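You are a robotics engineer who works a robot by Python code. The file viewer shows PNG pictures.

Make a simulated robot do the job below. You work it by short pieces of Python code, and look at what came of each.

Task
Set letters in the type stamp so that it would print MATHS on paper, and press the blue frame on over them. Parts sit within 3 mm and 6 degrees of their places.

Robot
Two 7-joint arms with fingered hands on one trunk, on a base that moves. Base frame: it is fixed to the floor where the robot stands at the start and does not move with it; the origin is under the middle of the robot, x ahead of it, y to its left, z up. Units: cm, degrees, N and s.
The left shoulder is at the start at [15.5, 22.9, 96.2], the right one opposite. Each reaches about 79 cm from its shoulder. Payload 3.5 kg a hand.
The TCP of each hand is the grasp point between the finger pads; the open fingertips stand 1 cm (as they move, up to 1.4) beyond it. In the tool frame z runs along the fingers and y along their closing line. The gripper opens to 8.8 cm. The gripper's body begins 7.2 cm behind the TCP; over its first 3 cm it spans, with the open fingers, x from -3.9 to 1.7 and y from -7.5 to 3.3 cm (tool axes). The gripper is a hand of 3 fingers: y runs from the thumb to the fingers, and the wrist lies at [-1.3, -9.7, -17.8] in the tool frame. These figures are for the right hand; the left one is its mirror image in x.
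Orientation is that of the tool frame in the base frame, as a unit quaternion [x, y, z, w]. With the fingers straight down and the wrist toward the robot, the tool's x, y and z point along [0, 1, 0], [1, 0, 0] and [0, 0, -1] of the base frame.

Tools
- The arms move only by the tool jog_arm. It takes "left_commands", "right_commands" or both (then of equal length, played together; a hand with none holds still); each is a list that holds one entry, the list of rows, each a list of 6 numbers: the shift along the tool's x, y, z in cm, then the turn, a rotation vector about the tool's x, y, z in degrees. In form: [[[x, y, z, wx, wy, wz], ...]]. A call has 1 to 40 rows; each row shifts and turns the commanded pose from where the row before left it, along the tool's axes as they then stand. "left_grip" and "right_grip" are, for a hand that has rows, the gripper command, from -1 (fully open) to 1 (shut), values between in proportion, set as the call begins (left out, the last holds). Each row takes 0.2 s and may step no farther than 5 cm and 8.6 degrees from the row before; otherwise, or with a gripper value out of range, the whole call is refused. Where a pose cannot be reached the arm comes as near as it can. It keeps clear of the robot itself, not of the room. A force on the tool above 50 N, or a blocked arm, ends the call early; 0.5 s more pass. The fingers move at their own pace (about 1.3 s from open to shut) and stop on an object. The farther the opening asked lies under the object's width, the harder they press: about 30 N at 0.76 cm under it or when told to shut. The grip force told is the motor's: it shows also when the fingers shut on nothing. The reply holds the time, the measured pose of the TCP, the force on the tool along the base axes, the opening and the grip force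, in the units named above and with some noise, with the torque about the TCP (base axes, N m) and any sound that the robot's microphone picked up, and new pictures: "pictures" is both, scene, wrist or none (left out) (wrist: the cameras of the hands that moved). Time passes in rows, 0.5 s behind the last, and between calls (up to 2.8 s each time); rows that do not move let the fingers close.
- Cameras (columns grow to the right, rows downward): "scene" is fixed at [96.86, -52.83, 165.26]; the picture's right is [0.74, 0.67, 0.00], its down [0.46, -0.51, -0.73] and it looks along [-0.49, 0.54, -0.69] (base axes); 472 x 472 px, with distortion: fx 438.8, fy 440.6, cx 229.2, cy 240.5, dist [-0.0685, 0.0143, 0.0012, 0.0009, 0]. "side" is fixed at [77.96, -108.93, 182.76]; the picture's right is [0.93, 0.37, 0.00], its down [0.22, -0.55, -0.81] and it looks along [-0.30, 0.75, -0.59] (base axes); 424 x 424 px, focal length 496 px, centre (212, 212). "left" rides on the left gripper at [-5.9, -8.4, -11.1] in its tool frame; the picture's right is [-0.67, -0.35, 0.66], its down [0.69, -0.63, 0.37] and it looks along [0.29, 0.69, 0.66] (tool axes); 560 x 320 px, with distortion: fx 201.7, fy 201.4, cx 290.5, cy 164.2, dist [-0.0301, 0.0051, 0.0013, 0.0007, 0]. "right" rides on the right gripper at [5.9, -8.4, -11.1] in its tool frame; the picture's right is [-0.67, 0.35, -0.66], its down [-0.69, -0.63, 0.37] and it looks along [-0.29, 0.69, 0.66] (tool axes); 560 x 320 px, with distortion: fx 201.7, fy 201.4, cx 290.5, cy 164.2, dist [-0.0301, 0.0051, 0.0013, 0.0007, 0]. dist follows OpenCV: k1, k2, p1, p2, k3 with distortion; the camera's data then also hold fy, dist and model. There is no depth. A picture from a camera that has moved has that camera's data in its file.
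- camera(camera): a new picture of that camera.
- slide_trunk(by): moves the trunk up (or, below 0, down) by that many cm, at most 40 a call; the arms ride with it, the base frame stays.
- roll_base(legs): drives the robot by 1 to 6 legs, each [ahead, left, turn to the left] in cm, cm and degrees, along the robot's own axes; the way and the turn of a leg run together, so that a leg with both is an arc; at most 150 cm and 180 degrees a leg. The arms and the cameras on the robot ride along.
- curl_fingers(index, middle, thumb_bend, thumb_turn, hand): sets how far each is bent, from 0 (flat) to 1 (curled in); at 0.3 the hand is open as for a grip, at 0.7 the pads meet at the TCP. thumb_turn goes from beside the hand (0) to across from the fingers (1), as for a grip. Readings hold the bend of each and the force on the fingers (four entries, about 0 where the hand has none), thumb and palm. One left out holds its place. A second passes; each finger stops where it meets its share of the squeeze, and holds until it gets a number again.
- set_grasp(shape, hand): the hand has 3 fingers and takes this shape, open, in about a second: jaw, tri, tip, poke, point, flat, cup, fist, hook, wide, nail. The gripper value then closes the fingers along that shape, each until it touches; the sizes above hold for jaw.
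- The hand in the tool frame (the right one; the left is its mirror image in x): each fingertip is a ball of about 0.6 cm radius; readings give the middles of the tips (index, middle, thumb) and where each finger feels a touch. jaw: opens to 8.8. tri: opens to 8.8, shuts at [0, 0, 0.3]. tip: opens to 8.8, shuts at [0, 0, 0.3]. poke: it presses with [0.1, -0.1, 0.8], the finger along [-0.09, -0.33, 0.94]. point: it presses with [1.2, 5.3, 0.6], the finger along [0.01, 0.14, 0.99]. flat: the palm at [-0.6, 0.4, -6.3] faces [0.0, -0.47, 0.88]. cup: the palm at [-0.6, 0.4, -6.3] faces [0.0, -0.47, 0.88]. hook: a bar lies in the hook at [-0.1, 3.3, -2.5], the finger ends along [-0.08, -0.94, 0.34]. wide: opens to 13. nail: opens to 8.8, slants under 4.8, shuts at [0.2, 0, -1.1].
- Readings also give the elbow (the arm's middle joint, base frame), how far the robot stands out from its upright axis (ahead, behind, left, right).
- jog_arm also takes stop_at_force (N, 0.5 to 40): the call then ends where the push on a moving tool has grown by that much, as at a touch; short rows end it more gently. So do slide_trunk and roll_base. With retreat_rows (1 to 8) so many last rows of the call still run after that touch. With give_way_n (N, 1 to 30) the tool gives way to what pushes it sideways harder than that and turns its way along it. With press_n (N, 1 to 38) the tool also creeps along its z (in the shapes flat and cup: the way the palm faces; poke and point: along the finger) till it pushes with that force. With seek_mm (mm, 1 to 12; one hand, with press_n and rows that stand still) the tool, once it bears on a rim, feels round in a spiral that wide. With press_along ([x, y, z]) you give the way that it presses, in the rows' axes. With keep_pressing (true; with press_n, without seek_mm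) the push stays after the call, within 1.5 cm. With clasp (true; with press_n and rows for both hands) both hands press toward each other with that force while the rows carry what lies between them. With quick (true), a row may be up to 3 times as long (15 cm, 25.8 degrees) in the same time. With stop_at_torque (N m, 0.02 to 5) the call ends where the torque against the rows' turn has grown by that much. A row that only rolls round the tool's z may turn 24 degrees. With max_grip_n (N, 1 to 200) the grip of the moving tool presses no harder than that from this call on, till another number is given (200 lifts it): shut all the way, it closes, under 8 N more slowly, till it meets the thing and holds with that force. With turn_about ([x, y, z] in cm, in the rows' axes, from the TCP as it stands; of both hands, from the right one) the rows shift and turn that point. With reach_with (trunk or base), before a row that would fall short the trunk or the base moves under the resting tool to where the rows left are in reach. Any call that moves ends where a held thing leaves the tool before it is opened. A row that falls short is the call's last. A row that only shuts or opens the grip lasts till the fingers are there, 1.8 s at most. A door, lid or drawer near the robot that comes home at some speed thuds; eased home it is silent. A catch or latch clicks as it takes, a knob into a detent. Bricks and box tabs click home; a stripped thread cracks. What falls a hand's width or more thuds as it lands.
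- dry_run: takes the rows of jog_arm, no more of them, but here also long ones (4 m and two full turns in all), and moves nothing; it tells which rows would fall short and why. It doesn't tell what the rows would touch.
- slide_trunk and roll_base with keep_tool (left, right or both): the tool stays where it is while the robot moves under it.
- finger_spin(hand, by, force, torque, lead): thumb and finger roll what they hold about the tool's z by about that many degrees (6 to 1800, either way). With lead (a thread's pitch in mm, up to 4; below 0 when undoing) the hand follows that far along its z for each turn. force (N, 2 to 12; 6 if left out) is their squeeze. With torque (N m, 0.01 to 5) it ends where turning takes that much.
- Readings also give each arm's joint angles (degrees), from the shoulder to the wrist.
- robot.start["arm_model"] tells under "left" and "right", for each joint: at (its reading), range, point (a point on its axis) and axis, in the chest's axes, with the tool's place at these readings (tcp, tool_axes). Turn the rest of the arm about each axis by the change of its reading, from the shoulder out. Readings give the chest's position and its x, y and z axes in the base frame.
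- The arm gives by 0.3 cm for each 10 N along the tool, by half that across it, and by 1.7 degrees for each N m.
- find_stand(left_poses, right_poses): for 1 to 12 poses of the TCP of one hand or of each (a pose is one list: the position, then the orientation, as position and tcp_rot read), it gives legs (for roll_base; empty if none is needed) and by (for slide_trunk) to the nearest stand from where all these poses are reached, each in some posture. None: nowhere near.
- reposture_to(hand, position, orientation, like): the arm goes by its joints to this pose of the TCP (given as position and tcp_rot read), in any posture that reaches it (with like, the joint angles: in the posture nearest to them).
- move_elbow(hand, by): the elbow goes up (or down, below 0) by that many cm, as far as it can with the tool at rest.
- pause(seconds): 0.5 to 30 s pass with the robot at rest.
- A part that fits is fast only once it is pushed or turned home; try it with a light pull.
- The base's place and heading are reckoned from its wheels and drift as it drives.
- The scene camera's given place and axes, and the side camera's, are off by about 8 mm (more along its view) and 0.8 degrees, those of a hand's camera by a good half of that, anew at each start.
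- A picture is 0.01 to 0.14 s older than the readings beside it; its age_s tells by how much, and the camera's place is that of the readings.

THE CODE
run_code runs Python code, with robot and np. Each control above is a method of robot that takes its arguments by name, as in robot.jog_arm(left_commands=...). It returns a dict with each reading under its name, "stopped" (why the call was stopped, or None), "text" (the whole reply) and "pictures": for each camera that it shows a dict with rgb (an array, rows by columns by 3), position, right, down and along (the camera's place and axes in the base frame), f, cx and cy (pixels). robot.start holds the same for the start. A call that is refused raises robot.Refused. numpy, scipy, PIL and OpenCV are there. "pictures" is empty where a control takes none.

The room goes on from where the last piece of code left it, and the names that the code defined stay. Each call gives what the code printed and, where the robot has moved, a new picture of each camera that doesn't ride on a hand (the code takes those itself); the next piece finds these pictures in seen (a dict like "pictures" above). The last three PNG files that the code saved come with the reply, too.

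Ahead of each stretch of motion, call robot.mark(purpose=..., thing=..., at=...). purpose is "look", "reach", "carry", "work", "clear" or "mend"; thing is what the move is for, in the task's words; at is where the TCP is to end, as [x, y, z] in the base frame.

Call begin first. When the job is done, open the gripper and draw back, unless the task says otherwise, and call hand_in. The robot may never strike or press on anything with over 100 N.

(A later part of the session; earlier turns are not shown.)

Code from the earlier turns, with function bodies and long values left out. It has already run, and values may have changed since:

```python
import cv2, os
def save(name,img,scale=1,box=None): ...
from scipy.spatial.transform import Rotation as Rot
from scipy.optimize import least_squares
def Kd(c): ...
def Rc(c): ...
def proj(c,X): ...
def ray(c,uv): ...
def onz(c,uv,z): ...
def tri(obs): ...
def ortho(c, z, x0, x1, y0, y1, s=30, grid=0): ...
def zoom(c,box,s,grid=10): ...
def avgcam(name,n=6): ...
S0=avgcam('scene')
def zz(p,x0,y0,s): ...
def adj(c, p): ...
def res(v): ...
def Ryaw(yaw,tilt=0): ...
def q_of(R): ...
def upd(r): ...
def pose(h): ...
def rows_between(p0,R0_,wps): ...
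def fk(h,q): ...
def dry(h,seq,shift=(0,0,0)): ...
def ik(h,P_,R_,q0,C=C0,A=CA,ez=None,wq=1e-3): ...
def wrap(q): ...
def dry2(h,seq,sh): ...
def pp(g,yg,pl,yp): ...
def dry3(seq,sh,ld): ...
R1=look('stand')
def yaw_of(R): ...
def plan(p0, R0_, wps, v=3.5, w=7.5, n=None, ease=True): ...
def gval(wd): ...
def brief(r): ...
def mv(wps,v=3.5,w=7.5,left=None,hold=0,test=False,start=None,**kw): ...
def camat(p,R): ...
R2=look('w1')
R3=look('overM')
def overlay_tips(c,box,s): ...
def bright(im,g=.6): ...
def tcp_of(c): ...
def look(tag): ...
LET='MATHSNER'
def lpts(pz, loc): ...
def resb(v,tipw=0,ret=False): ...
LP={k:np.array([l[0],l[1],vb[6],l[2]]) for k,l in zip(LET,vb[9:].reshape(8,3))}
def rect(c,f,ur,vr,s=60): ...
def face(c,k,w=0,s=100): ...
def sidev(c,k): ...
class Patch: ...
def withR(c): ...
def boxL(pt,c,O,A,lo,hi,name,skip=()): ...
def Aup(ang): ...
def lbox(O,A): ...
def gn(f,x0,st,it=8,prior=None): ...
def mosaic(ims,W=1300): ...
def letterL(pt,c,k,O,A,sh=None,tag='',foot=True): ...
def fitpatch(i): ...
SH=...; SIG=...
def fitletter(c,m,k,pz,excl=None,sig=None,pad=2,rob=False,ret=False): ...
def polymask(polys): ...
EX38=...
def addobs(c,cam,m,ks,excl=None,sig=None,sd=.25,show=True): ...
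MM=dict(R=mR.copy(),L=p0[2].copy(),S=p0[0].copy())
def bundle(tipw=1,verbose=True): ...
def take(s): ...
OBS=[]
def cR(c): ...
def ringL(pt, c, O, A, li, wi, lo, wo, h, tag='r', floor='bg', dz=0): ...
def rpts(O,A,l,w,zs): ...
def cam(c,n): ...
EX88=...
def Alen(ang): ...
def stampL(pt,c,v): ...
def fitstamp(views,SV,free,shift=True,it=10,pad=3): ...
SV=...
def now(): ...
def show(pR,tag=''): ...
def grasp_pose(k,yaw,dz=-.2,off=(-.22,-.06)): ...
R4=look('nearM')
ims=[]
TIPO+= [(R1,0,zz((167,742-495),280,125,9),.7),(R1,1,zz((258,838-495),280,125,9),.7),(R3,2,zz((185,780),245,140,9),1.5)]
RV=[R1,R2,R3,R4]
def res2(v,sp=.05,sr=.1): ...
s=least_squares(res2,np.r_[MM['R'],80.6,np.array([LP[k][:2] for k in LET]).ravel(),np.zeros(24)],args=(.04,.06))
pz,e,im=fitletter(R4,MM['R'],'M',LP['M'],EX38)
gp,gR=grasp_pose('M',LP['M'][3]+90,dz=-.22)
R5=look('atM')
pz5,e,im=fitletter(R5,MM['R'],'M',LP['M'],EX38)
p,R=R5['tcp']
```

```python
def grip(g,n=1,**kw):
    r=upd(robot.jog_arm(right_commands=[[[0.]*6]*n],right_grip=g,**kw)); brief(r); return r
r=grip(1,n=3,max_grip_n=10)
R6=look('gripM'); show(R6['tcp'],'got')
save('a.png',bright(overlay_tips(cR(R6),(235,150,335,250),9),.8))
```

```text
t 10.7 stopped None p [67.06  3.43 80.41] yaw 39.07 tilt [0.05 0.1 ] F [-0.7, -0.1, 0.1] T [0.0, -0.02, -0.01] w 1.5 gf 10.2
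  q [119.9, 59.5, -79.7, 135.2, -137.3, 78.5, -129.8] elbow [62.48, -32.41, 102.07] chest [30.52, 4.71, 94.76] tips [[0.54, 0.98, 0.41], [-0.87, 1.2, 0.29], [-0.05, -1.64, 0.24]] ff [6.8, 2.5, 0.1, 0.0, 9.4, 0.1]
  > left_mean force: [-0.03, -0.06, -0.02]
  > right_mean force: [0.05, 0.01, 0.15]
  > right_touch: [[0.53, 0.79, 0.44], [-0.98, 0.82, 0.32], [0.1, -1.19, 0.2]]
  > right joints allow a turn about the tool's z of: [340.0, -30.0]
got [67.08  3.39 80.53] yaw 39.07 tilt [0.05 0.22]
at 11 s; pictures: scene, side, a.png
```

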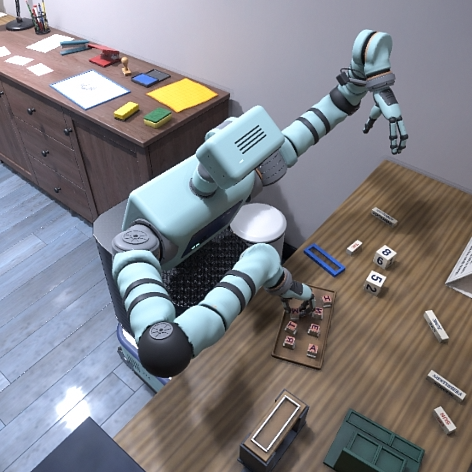

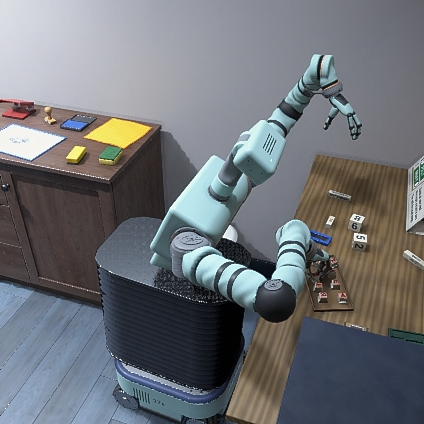

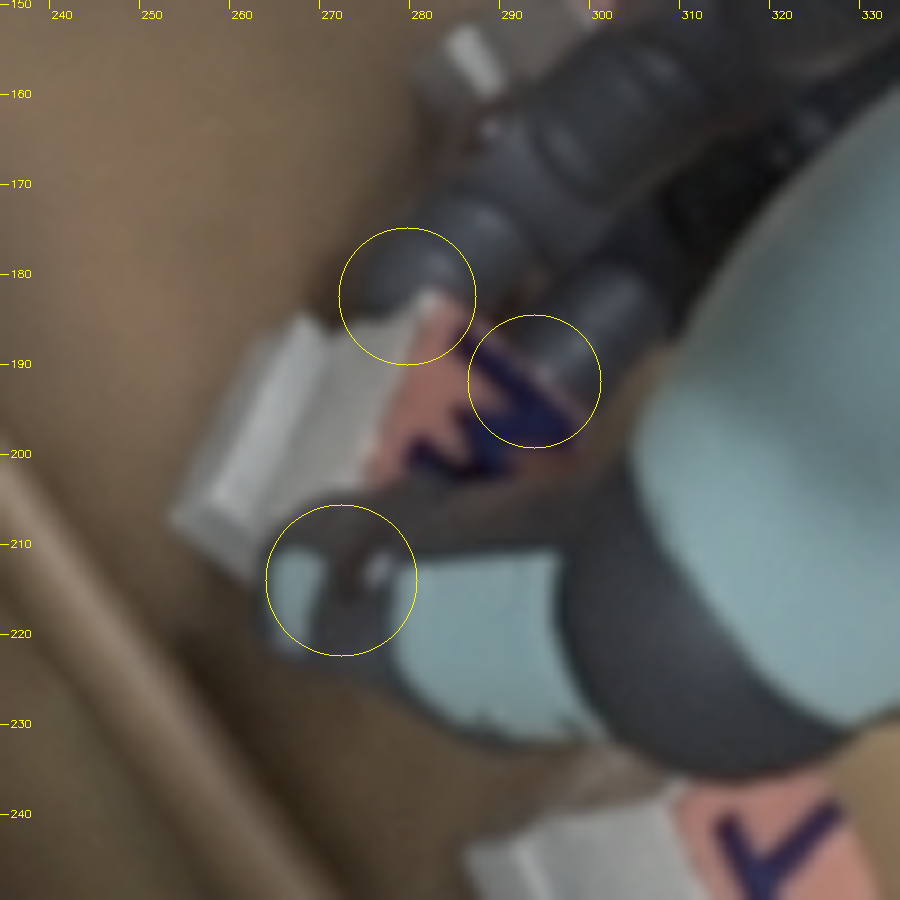

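```python
EXG=polymask([[(261,212),(266,205),(275,202.5),(290,202),(299,199),(303,197),(310,180),(560,110),(560,320),(388,207),(330,236),(300,234),(283,233),(264,224)]])
EXG2=EXG|polymask([[(272,183),(276,175),(290,160),(320,160),(304,198),(299,195),(283,180.5)]])
for ex in (EXG,EXG2):
    pz6,e,im=fitletter(R6,MM['R'],'M',pz5+[-.2,-.1,0,5],ex,rob=True); p,R=R6['tcp']; print(pz6.round(2),e,'in tool',(R.T@(pz6[:3]-p)).round(2),'rel yaw',round(pz6[3]+90-yaw_of(R),1))
save('a.png',im,3)
save('b.png',np.hstack([rect(cR(c),lambda U,V:p+np.c_[U,V,0*U-.3]@R.T,(-2,4),(-4,2),100) for c in (R5,R6)]))
```

```text
[ 67.1    3.    80.7  -46.53] 5.978184736552114 in tool [-0.32 -0.23 -0.17] rel yaw 4.4
[ 67.1    3.    80.7  -46.56] 5.818473496118906 in tool [-0.32 -0.23 -0.17] rel yaw 4.4
at 11 s; pictures: a.png, b.png
```

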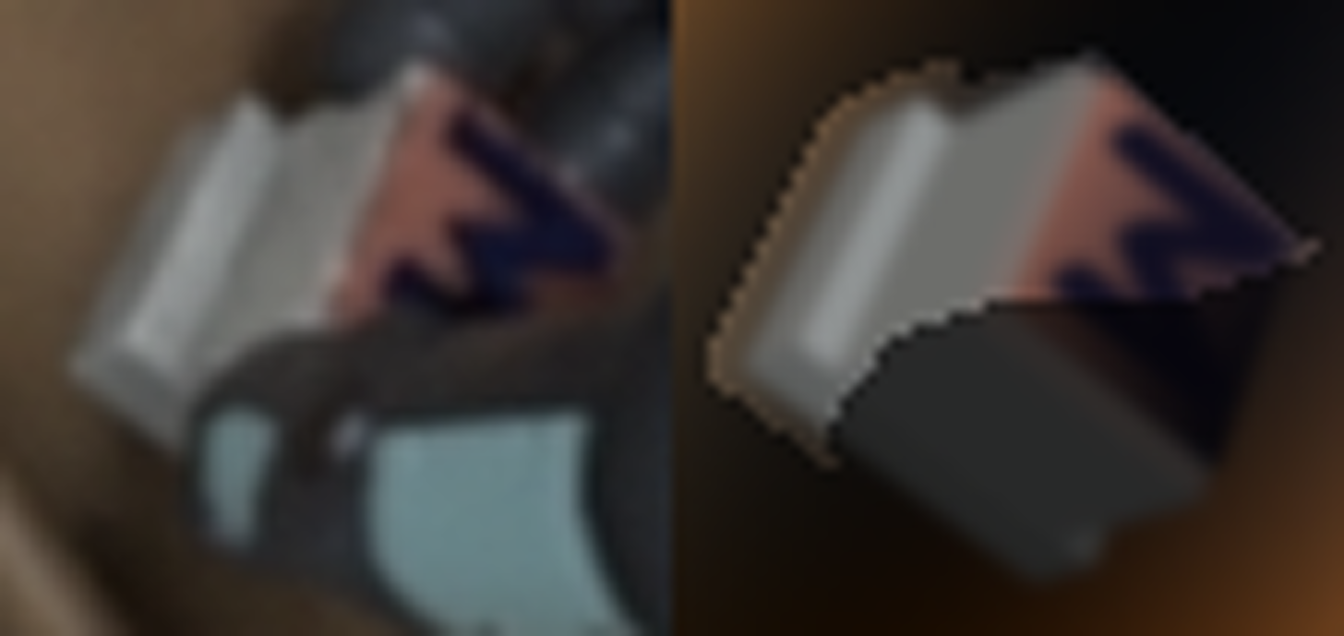

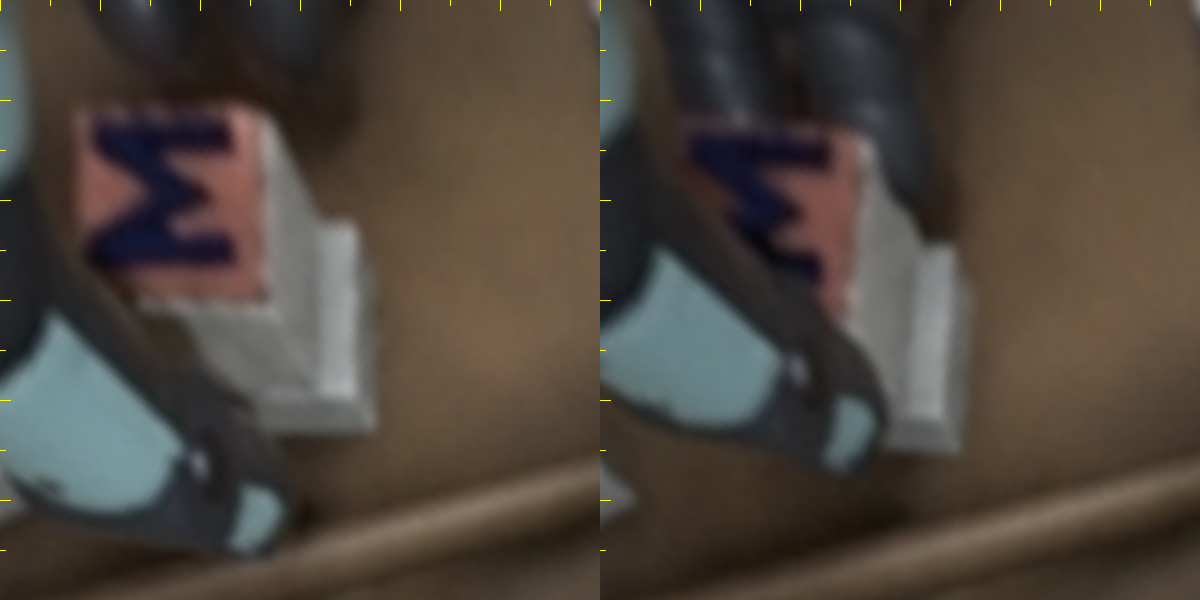

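```python
def Tin(c,pz):
    p,R=c['tcp']; return R.T@(pz[:3]-p),R.T@Aup(pz[3])
HELD=Tin(R6,pz6)
def tcp_for(O,A,H=None):
    o,a=H or HELD; R=A@a.T; return np.array(O)-R@o,R
def slot(u,h=0,v=0):
    A=Aup(SV[3]); return SV[:3]+A[:,0]*u+A[:,1]*v+[0,0,-SV[7]+SH[2]+h],Aup(SV[3]+180)
tp,tR=tcp_for(*slot(-3.7,4.5)); show((tp,tR),'hover')
p,R=now(); y0=yaw_of(R)
wps=[(p+[0,0,3],R),(p+[3,-5,10],y0-35),(tp+[-3,5,1],-65),(tp,tR)]
mv(wps,test=True,start=(p,R))
robot.mark(purpose='carry',thing='letter M',at=(tp-[0,0,4.5]).round(1).tolist())
r=mv(wps,start=(p,R),hold=1)
R7=look('hoverM'); show(R7['tcp'],'got')
save('r.png',R7['rgb'],2); save('a.png',bright(zoom(R7,(200,130,330,250),8),.8))
```

```text
hover [ 81.29 -20.05  92.21] yaw -91.86 tilt [ 0.13 -0.19]
20 every row is in reach
right fingertips at the last pose, as now bent (base frame): [[81.5, -21.3, 91.6], [80.1, -21.4, 91.7], [81.0, -18.7, 91.8]]
t 15.2 stopped None p [ 80.98 -20.34  92.07] yaw -91.95 tilt [-0.23 -0.11] F [0.9, -0.6, -0.4] T [0.01, -0.01, -0.02] w 1.48 gf 10.4
  q [149.6, 59.4, -113.3, 87.4, -134.0, 141.7, -98.7] elbow [58.62, -30.18, 112.7] chest [30.65, 4.84, 94.41] tips [[0.54, 0.98, 0.41], [-0.87, 1.2, 0.29], [-0.02, -1.6, 0.19]] ff [7.2, 2.4, 0.1, 0.0, 9.6, 0.0]
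  > right_touch: [[0.57, 0.79, 0.33], [-1.01, 0.76, 0.24], [0.02, -1.2, 0.17]]
  > right joints allow a turn about the tool's z of: [70.0, -110.0]
got [ 81.02 -20.12  92.14] yaw -92.14 tilt [-0.17 -0.29]
at 15 s; pictures: scene, side, r.png, a.png
```

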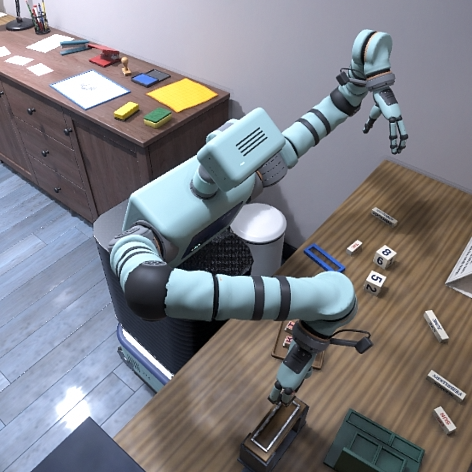

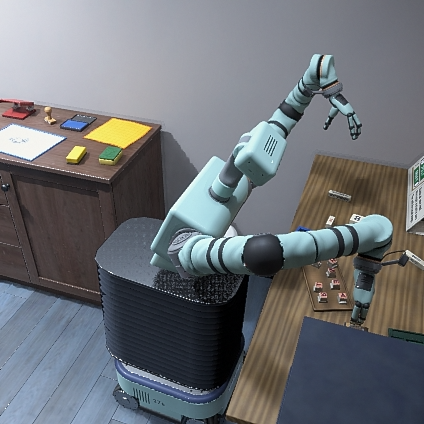

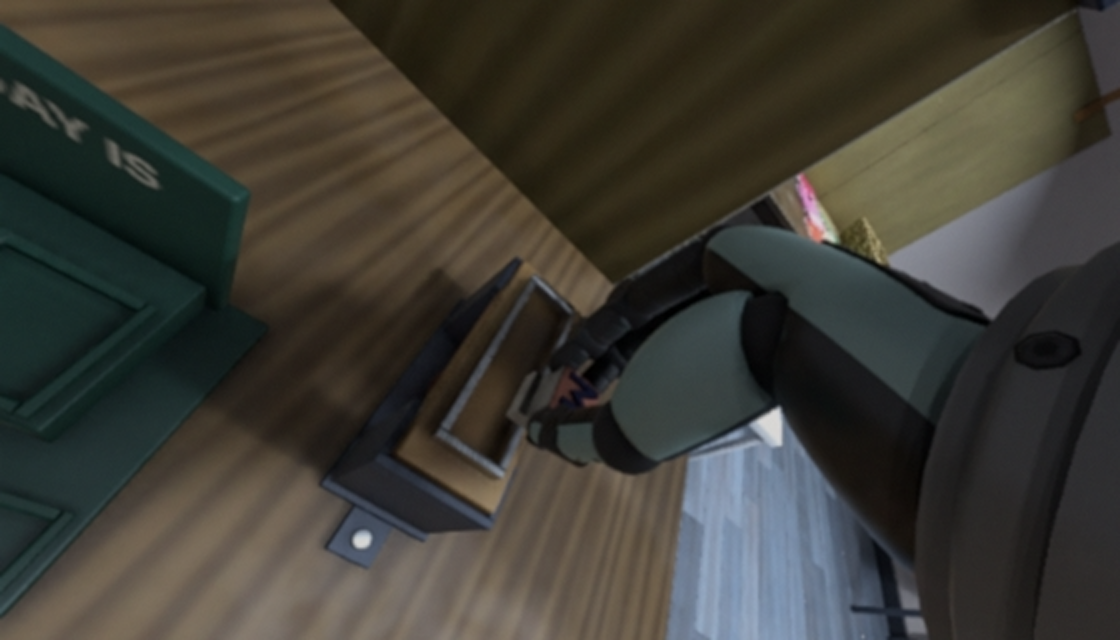

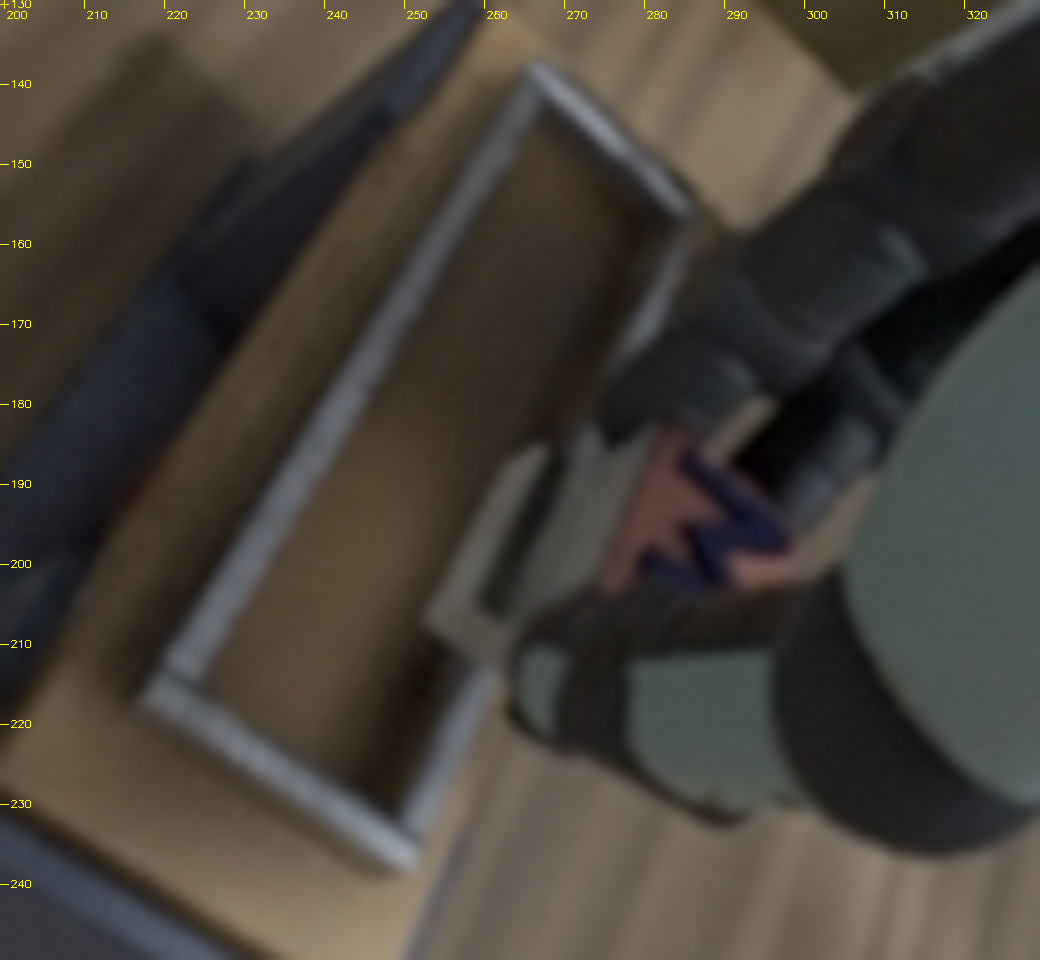

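```python
EXH=EXG2|polymask([[(251,207),(260,186),(272,181),(275,174),(290,158),(304,143),(330,125),(330,200),(262,216)]])
Sc=cam(S0,'S')
print(tri([(cR(R7),zz((165,690),200,130,8)),(cR(R1),zz(((235,135)),195,175,8))]))
SV[:3]=[81.14,-23.5,86.7]
vs=[(cR(R7),EXH,SIG),(cR(R1),EX88,SIG),(cR(R2),EX38,SIG),(Sc,None,.55)]
for rep in range(3):
    ws,e,ims=fitstamp(vs,SV,[3,4,5,6,7,9],pad=4); print(np.array(ws).round(2),e)
    SV=np.mean(ws,0)
    X,err=tri([(v[0],proj(v[0],w[:3])[0]) for v,w in zip(vs[:3],ws)]); print(X,err); SV[:3]=X
save('a.png',mosaic(ims))
```

```text
(array([ 82.69358694, -18.434888  ,  86.7246254 ]), [array([ 0.3, -0.6]), array([-0.3, -0.1])])
[[ 81.32 -23.67  86.7    2.61   5.09   1.43   0.31   0.95   6.5    2.43]
 [ 81.36 -23.63  86.7    2.61   5.09   1.43   0.31   0.95   6.5    2.43]
 [ 81.39 -23.93  86.7    2.61   5.09   1.43   0.31   0.95   6.5    2.43]
 [ 81.21 -23.38  86.7    2.61   5.09   1.43   0.31   0.95   6.5    2.43]] 5.551717378793418
[ 81.29851173 -23.67332587  86.79080808] [array([ 0.6, -0.2]), array([0.2, 0.3]), array([-0.5, -0.8])]
[[ 81.35 -23.63  86.79   2.62   5.09   1.43   0.31   0.97   6.5    2.38]
 [ 81.32 -23.63  86.79   2.62   5.09   1.43   0.31   0.97   6.5    2.38]
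 [ 81.29 -23.84  86.79   2.62   5.09   1.43   0.31   0.97   6.5    2.38]
 [ 81.22 -23.42  86.79   2.62   5.09   1.43   0.31   0.97   6.5    2.38]] 5.542288996110175
[ 81.30243614 -23.69480034  86.78717729] [array([ 0.6, -0.2]), array([0.2, 0.3]), array([-0.5, -0.8])]
[[ 81.35 -23.63  86.79   2.61   5.09   1.43   0.31   0.95   6.5    2.38]
 [ 81.33 -23.63  86.79   2.61   5.09   1.43   0.31   0.95   6.5    2.38]
 [ 81.29 -23.84  86.79   2.61   5.09   1.43   0.31   0.95   6.5    2.38]
 [ 81.22 -23.42  86.79   2.61   5.09   1.43   0.31   0.95   6.5    2.38]] 5.5637968649848295
[ 81.30328319 -23.69346585  86.78698183] [array([ 0.6, -0.2]), array([0.2, 0.3]), array([-0.5, -0.8])]
at 15 s; pictures: a.png
```

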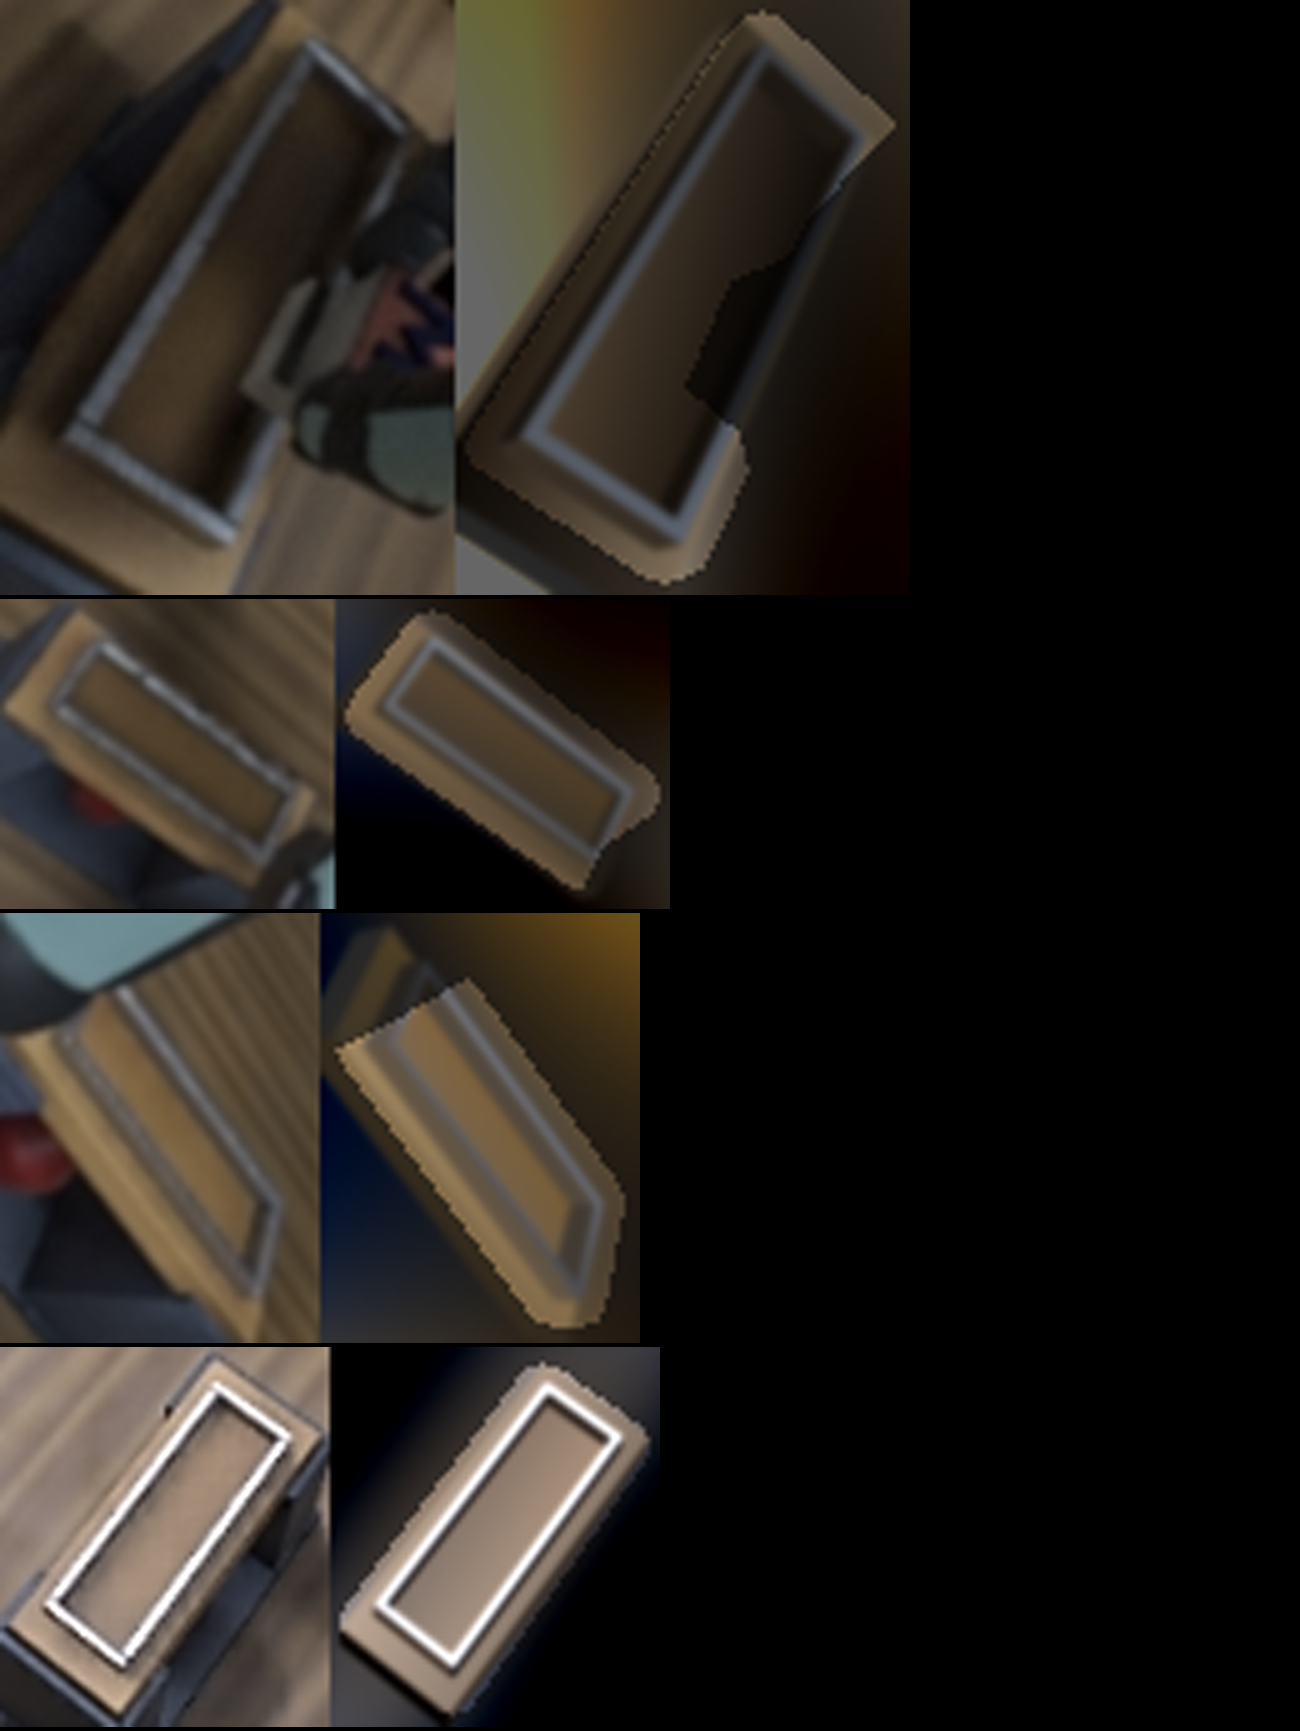

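```python
SV[:3]=[81.34,-23.63,86.79]; SV[7]=.75
def fitheld(c,k,H,excl,dof=3,pad=2):
    ca=cR(c); p,R=c['tcp']; o,a=H
    def ps(x):
        x=np.r_[x,np.zeros(6-len(x))]
        return o+np.array([x[0],x[1],x[5]]),Rot.from_rotvec(np.radians([x[3],x[4],x[2]])).as_matrix()@a
    def Lf(x): oo,aa=ps(x); return letterL(pt,ca,k,p+R@oo,R@aa)
    x=np.zeros(dof); st=np.array([.02,.02,.7,.7,.7,.02])[:dof]
    for rep in range(2):
        oo,aa=ps(x); pt=Patch(ca,lbox(p+R@oo,R@aa),pad=pad,excl=excl,sig=SIG*(1.5 if rep==0 else 1))
        pt.reweight(Lf(x),k=12,grad=('pink',))
        x,r,J=gn(lambda x:pt.solve(Lf(x),grad=('pink',)).ravel(),x,st)
    return ps(x),x,pt.pic(Lf(x),8,grad=('pink',))
for c in (R6,R7):
    for dof in(3,5):
        H,x,im=fitheld(c,'M',HELD,EXG2,dof); print(c['tag'],x.round(2))
save('b.png',im)
tp,tR=tcp_for(*slot(-3.75,1.15)); show((tp,tR),'aim')
r=mv([(tp,tR)],v=2,start=now(),hold=1)
R8=look('nearP1'); show(R8['tcp'],'got')
save('a.png',bright(zoom(R8,(220,110,340,240),8),.7))
```

```text
gripM [-0.01  0.    0.37]
gripM [-0.01  0.    1.34  2.23  0.58]
hoverM [-0.02  0.02  0.19]
hoverM [-0.    0.02  0.76  0.56 -0.86]
aim [ 81.48 -20.12  88.96] yaw -91.77 tilt [ 0.14 -0.19]
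t 16.5 stopped None p [ 81.45 -20.21  88.81] yaw -91.95 tilt [ 0.11 -0.  ] F [-0.2, -0.4, -0.2] T [-0.01, 0.0, -0.02] w 1.48 gf 9.7
  q [144.5, 59.8, -110.7, 89.3, -134.2, 138.3, -93.3] elbow [59.44, -30.19, 110.55] chest [30.67, 4.85, 94.41] tips [[0.54, 0.98, 0.41], [-0.87, 1.2, 0.29], [-0.02, -1.6, 0.19]] ff [7.2, 2.4, 0.1, 0.0, 9.6, 0.1]
  > right_touch: [[0.49, 0.62, 0.31], [-1.11, 0.86, 0.28], [0.09, -1.26, 0.14]]
  > right joints allow a turn about the tool's z of: [230.0, -110.0]
got [ 81.55 -20.15  88.94] yaw -91.97 tilt [ 0.01 -0.08]
at 16 s; pictures: scene, side, b.png, a.png
```

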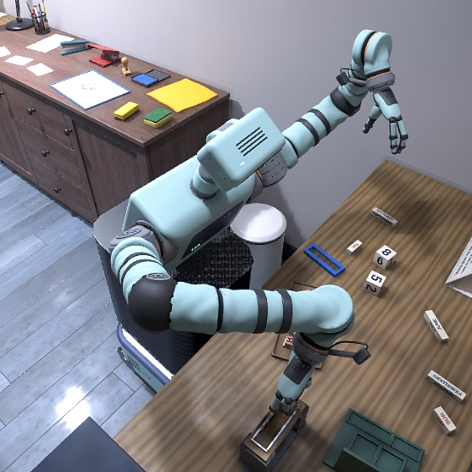

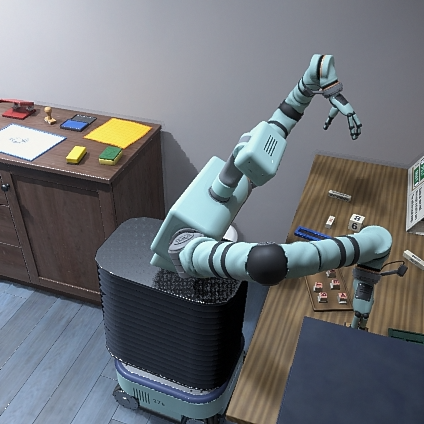

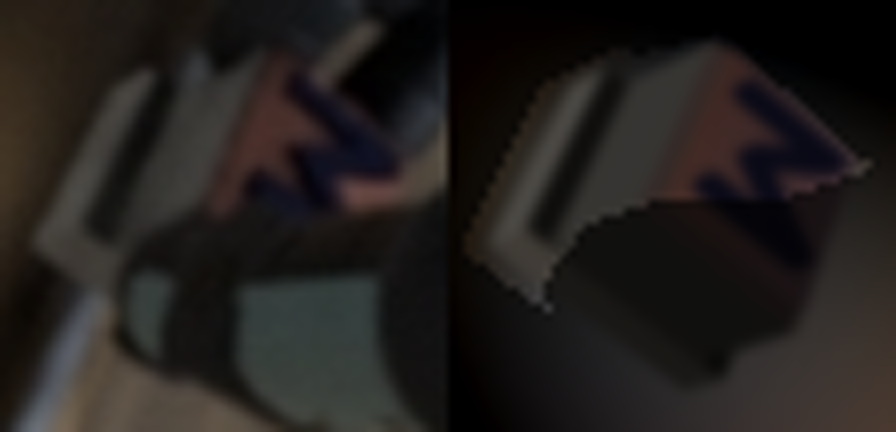

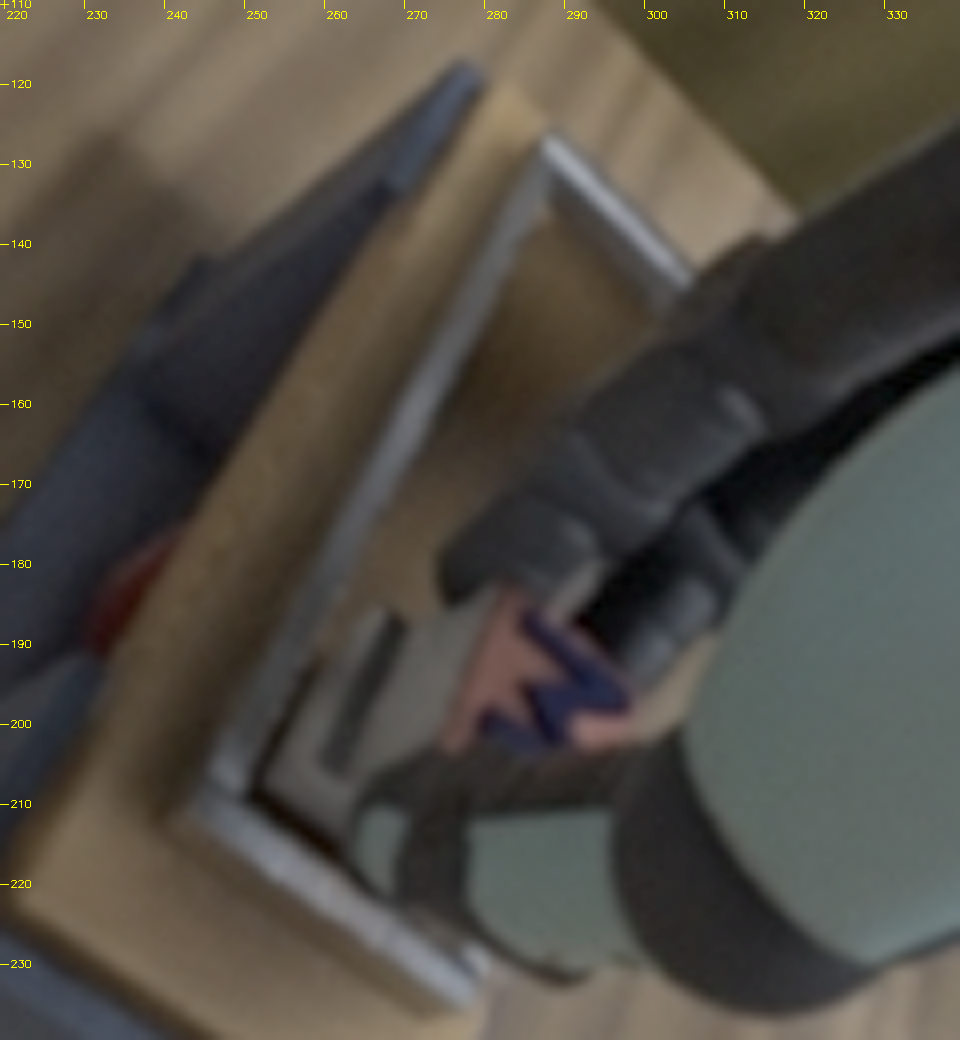

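```python
def wire(im,c,box,s,O,A,lo,hi,col=(0,255,0),only=None):
    C=np.array([[x,y,z] for x in(lo[0],hi[0]) for y in(lo[1],hi[1]) for z in(lo[2],hi[2])])
    for i in range(8):
        for j in range(i):
            if bin(i^j).count('1')==1:
                pts=np.linspace(C[i],C[j],12); uv=(proj(c,np.array(O)+pts@A.T)-box[:2]+.5)*s
                cv2.polylines(im,[np.round(uv*16).astype(np.int32)],False,col,1,cv2.LINE_AA,4)
def rel(O,A):
    As=Aup(SV[3]); d=As.T@(O-SV[:3]); B=As.T@A
    return np.r_[d[:2],d[2]+SV[7]-SH[2]].round(2),round(float(np.degrees(np.arctan2(B[0,1],-B[1,1]))),1)
def heldw(c,H=None):
    p,R=c['tcp']; o,a=H or HELD; return p+R@o,R@a
vs=[(cR(R8),EXH,SIG),(cR(R7),EXH,SIG),(cR(R1),EX88,SIG)]
ws,e,ims=fitstamp(vs,SV,[3,4,5,6,7,9],pad=4); print(np.array(ws).round(2),e)
print(tri([(v[0],proj(v[0],w[:3])[0]) for v,w in zip(vs[:2],ws)]))
H,x,im=fitheld(R8,'M',HELD,EXG2); print(x.round(2))
print(rel(*heldw(R8)))
box=np.array((220,110,340,240)); im=bright(zoom(R8,box,8),.7); c=cR(R8); w=ws[0]
wire(im,c,box,8,w[:3],Aup(w[3]),(-w[4],-w[5],-w[7]),(w[4],w[5],0)); wire(im,c,box,8,w[:3],Aup(w[3]),(-w[4]-w[6],-w[5]-w[6],0),(w[4]+w[6],w[5]+w[6],0))
wire(im,c,box,8,*heldw(R8),(-SH[0],-SH[3],-SH[2]),(SH[0],SH[3],-SH[2]+SH[4]),(255,255,0))
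save('a.png',im); save('b.png',mosaic(ims[:1]))
```

```text
[[ 81.39 -23.81  86.79   2.65   5.08   1.41   0.34   1.78   6.5    2.6 ]
 [ 81.33 -23.65  86.79   2.65   5.08   1.41   0.34   1.78   6.5    2.6 ]
 [ 81.38 -23.69  86.79   2.65   5.08   1.41   0.34   1.78   6.5    2.6 ]] 5.381026427175763
(array([ 81.53906277, -23.3569411 ,  87.23561109]), [array([0.3, 0.7]), array([-0.2, -0.6])])
[-0.03  0.02  0.68]
(array([-3.72,  0.06,  1.13]), -0.2)
at 16 s; pictures: a.png, b.png
```

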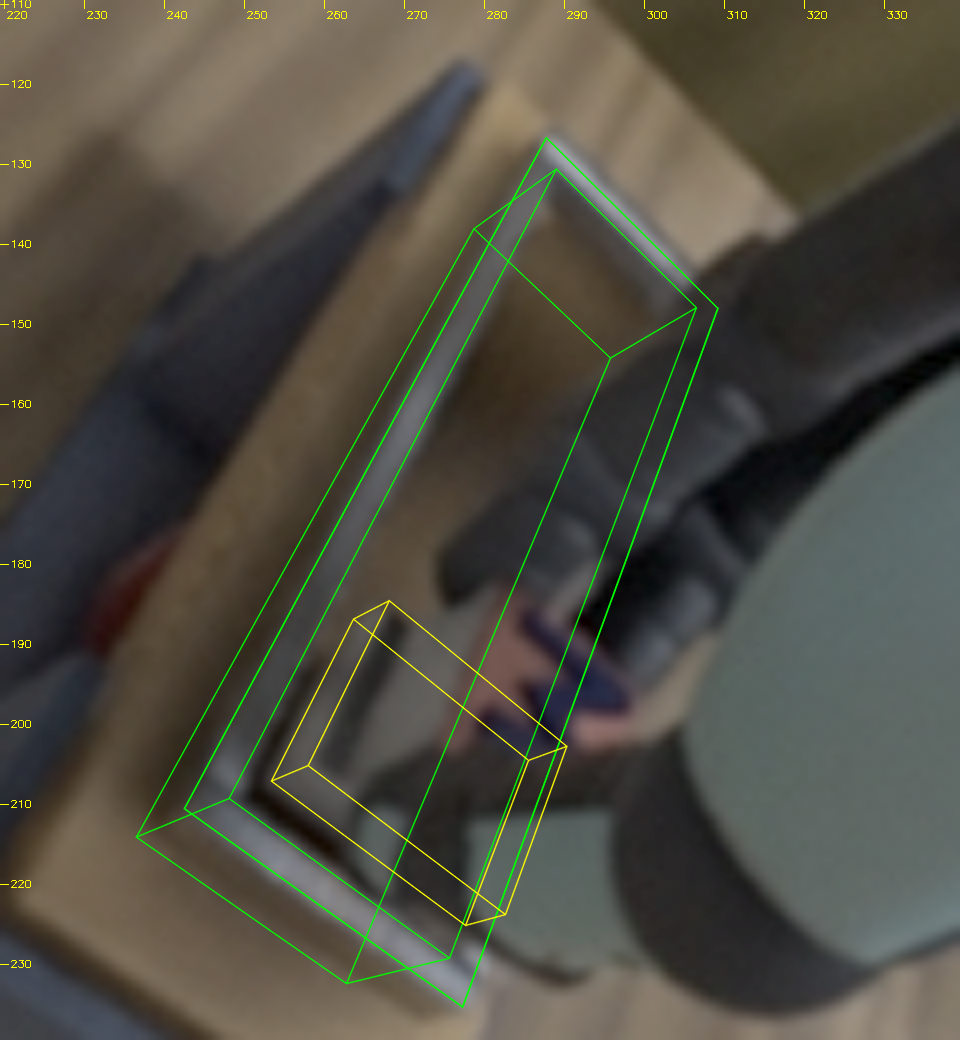

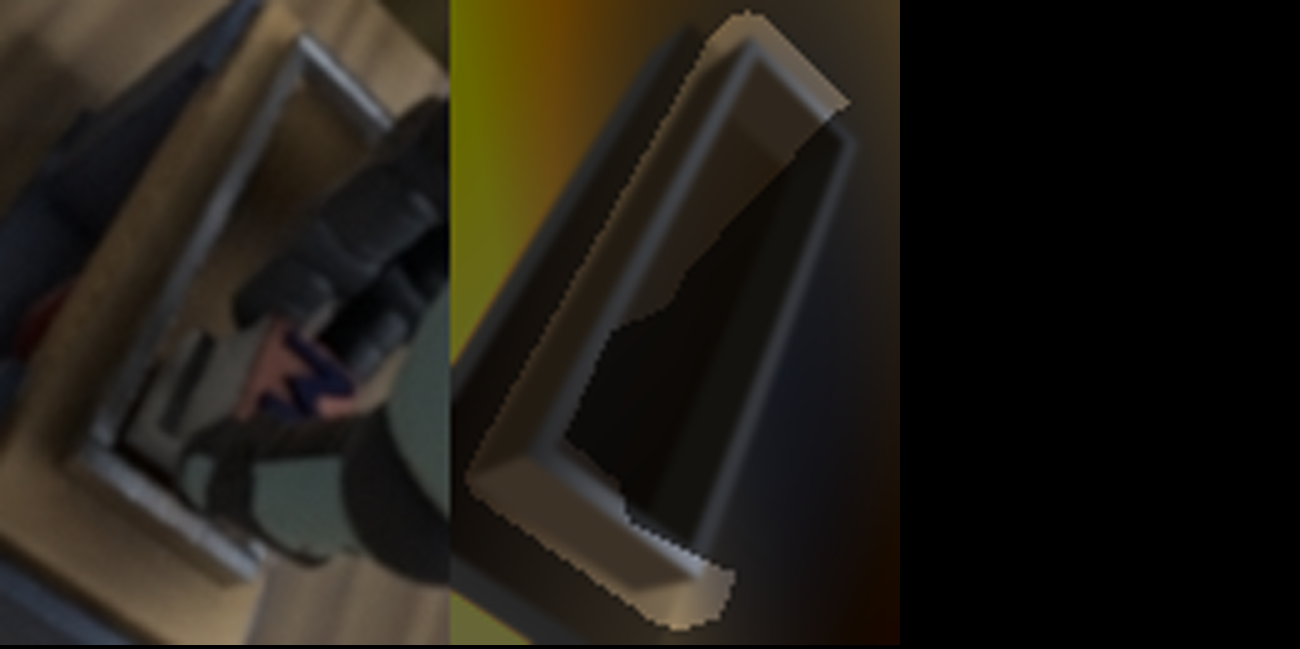

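```python
SV[7]=.6
ws,e,ims=fitstamp(vs,SV,[3,4,5,6],pad=1); print(np.array(ws).round(2),e)
print(tri([(v[0],proj(v[0],w[:3])[0]) for v,w in zip(vs[:2],ws)]))
for v in vs[:2]:
    w2,e,_=fitstamp([v],ws[0],[0,1,2,3],shift=False,pad=1); print(w2[0][:4].round(2),e)
def stampwire(im,c,box,s,w):
    wire(im,c,box,s,w[:3],Aup(w[3]),(-w[4],-w[5],0),(w[4],w[5],0)); wire(im,c,box,s,w[:3],Aup(w[3]),(-w[4]-w[6],-w[5]-w[6],0),(w[4]+w[6],w[5]+w[6],0))
out=[]
for c,w,box in((R8,ws[0],np.array((235,120,315,240))),(R7,ws[1],np.array((212,125,292,245)))):
    im=bright(zoom(c,box,8),.7); stampwire(im,cR(c),box,8,w); out.append(im)
save('a.png',np.hstack(out)); save('b.png',mosaic(ims[:2]))
```

```text
[[ 81.4  -23.8   86.79   2.61   5.07   1.4    0.38   0.6    6.5    2.38]
 [ 81.32 -23.64  86.79   2.61   5.07   1.4    0.38   0.6    6.5    2.38]
 [ 81.3  -23.62  86.79   2.61   5.07   1.4    0.38   0.6    6.5    2.38]] 5.360612258144716
(array([ 81.51222438, -23.39028877,  87.18540911]), [array([0.3, 0.8]), array([-0.3, -0.7])])
[ 81.4  -23.8   86.8    2.62] 5.762453492654674
[ 81.34 -23.61  86.86   2.75] 5.288640064063383
at 16 s; pictures: a.png, b.png
```

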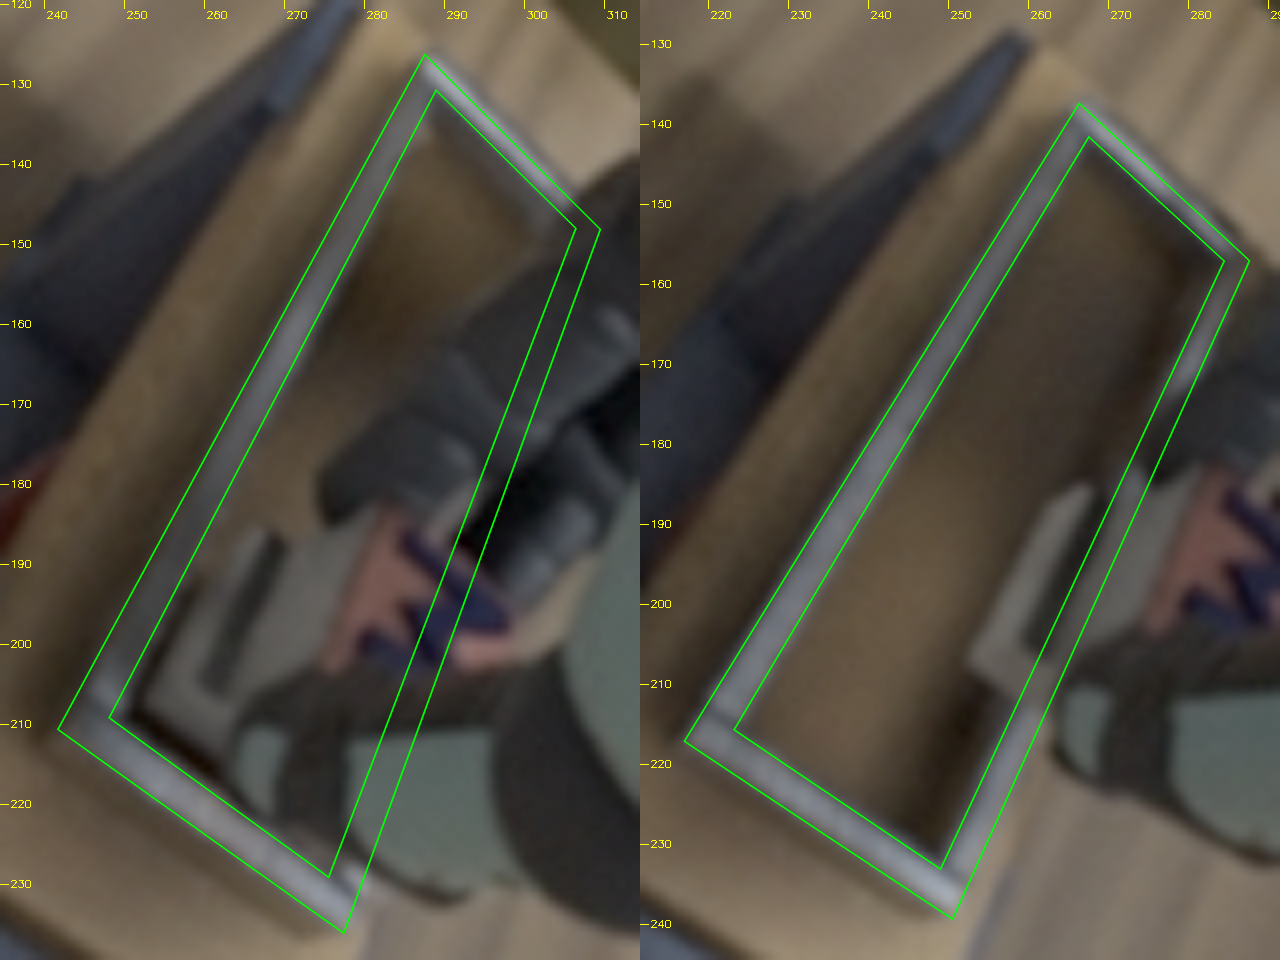

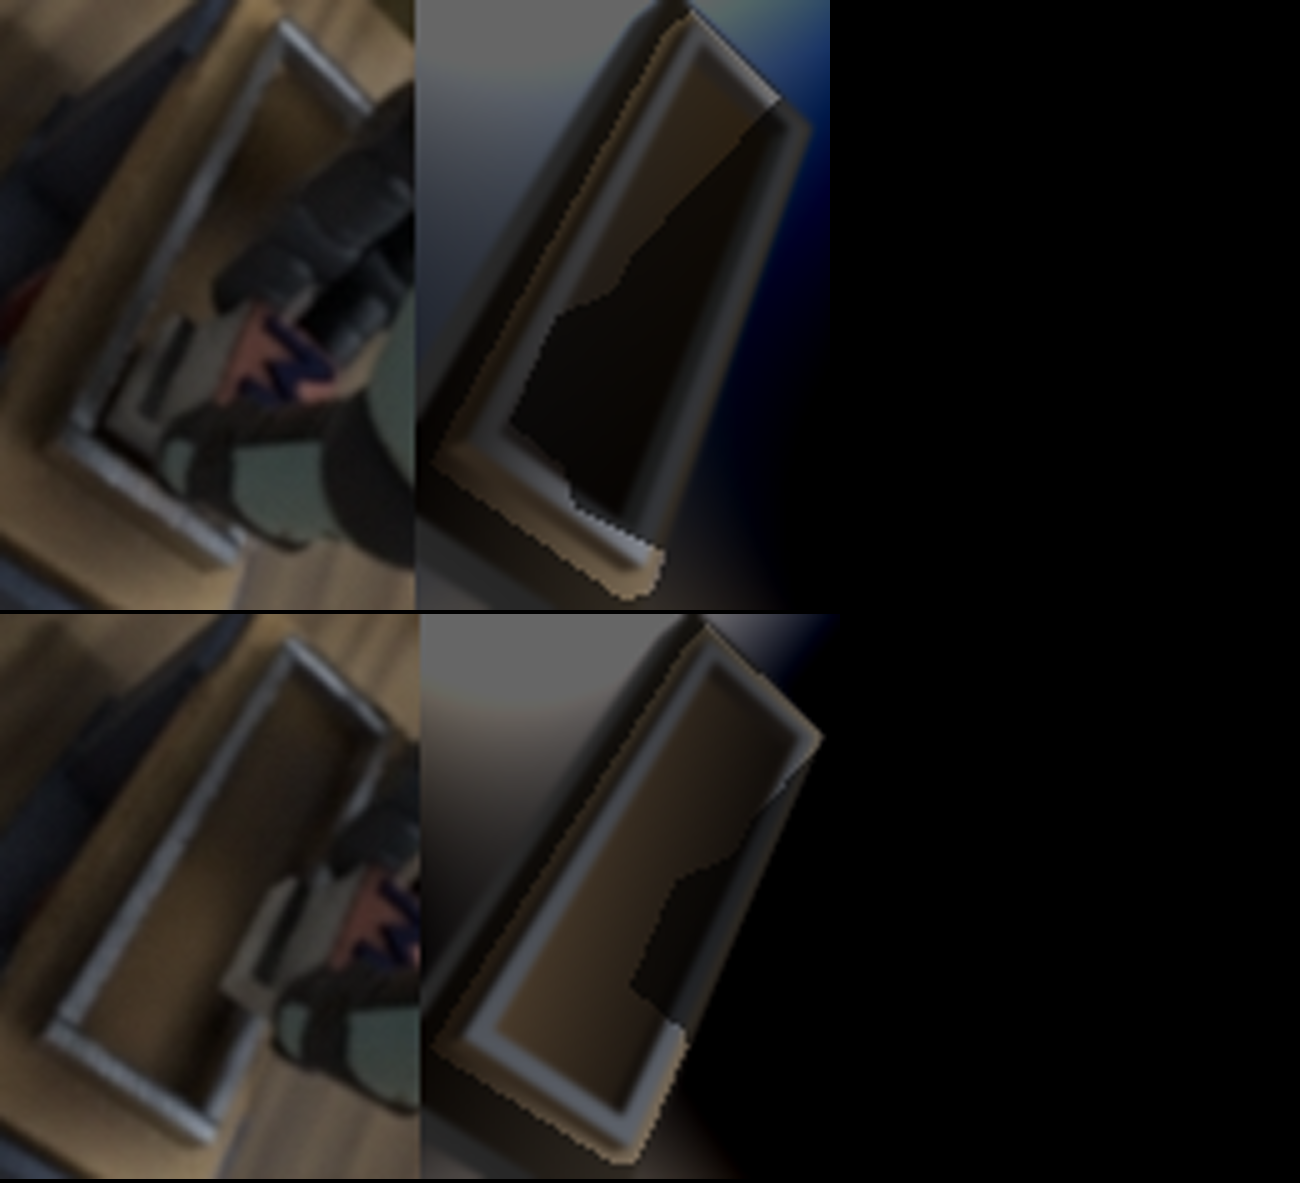

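```python
SV[:]=ws[0]; SV[5]=1.41; SV[6]=.34; SV[4]=5.09
HELD=H
print(rel(*heldw(R8)))
def jog(d,n,hold=0,**kw):
    # straight world shift d in n rows
    p,R=now(); row=(R.T@np.array(d,float)/n).tolist()+[0.,0.,0.]
    r=upd(robot.jog_arm(right_commands=[[row]*n+[[0.]*6]*hold],**kw)); brief(r); return r
As=Aup(SV[3])
r=jog(As[:,0]*.06+[0,0,-1.3],7,stop_at_force=2.5)
R9=look('inP1'); show(R9['tcp'],'got'); print(rel(*heldw(R9)))
H,x,im=fitheld(R9,'M',HELD,EXG2); print(x.round(2))
box=np.array((235,110,335,240)); im=bright(zoom(R9,box,8),.7); stampwire(im,cR(R9),box,8,SV); save('a.png',im)
```

```text
(array([-3.88, -0.01,  0.98]), -0.9)
t 17.6 stopped stopped in row 3 (right hand): the force on the tool changed by as much as was asked; the commanded pose now lies on the row's line, as far along as the tool got p [ 81.61 -20.27  88.73] yaw -91.95 tilt [ 0. -0.] F [-0.1, -0.6, 0.9] T [0.01, -0.02, 0.02] w 1.39 gf 10.3
  q [144.4, 59.8, -110.7, 89.3, -134.1, 138.1, -93.2] elbow [59.5, -30.41, 110.44] chest [30.67, 4.85, 94.4] tips [[0.54, 0.98, 0.41], [-0.92, 1.32, 0.42], [-0.02, -1.6, 0.19]] ff [8.0, 1.8, 0.1, 0.0, 9.8, 0.0]
  > right_touch: [[0.45, 0.65, 0.28], [-0.89, 0.84, 0.3], [0.03, -1.25, 0.25]]
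  > right joints allow a turn about the tool's z of: [230.0, -110.0]
  > stopped in row 3 (right hand): the force on the tool changed by as much as was asked; the commanded pose now lies on the row's line, as far along as the tool got
got [ 81.54 -20.22  88.79] yaw -91.96 tilt [ 0.02 -0.03]
(array([-3.81, -0.02,  0.83]), -0.9)
[ 0.02  0.   -0.31]
at 18 s; pictures: scene, side, a.png
```

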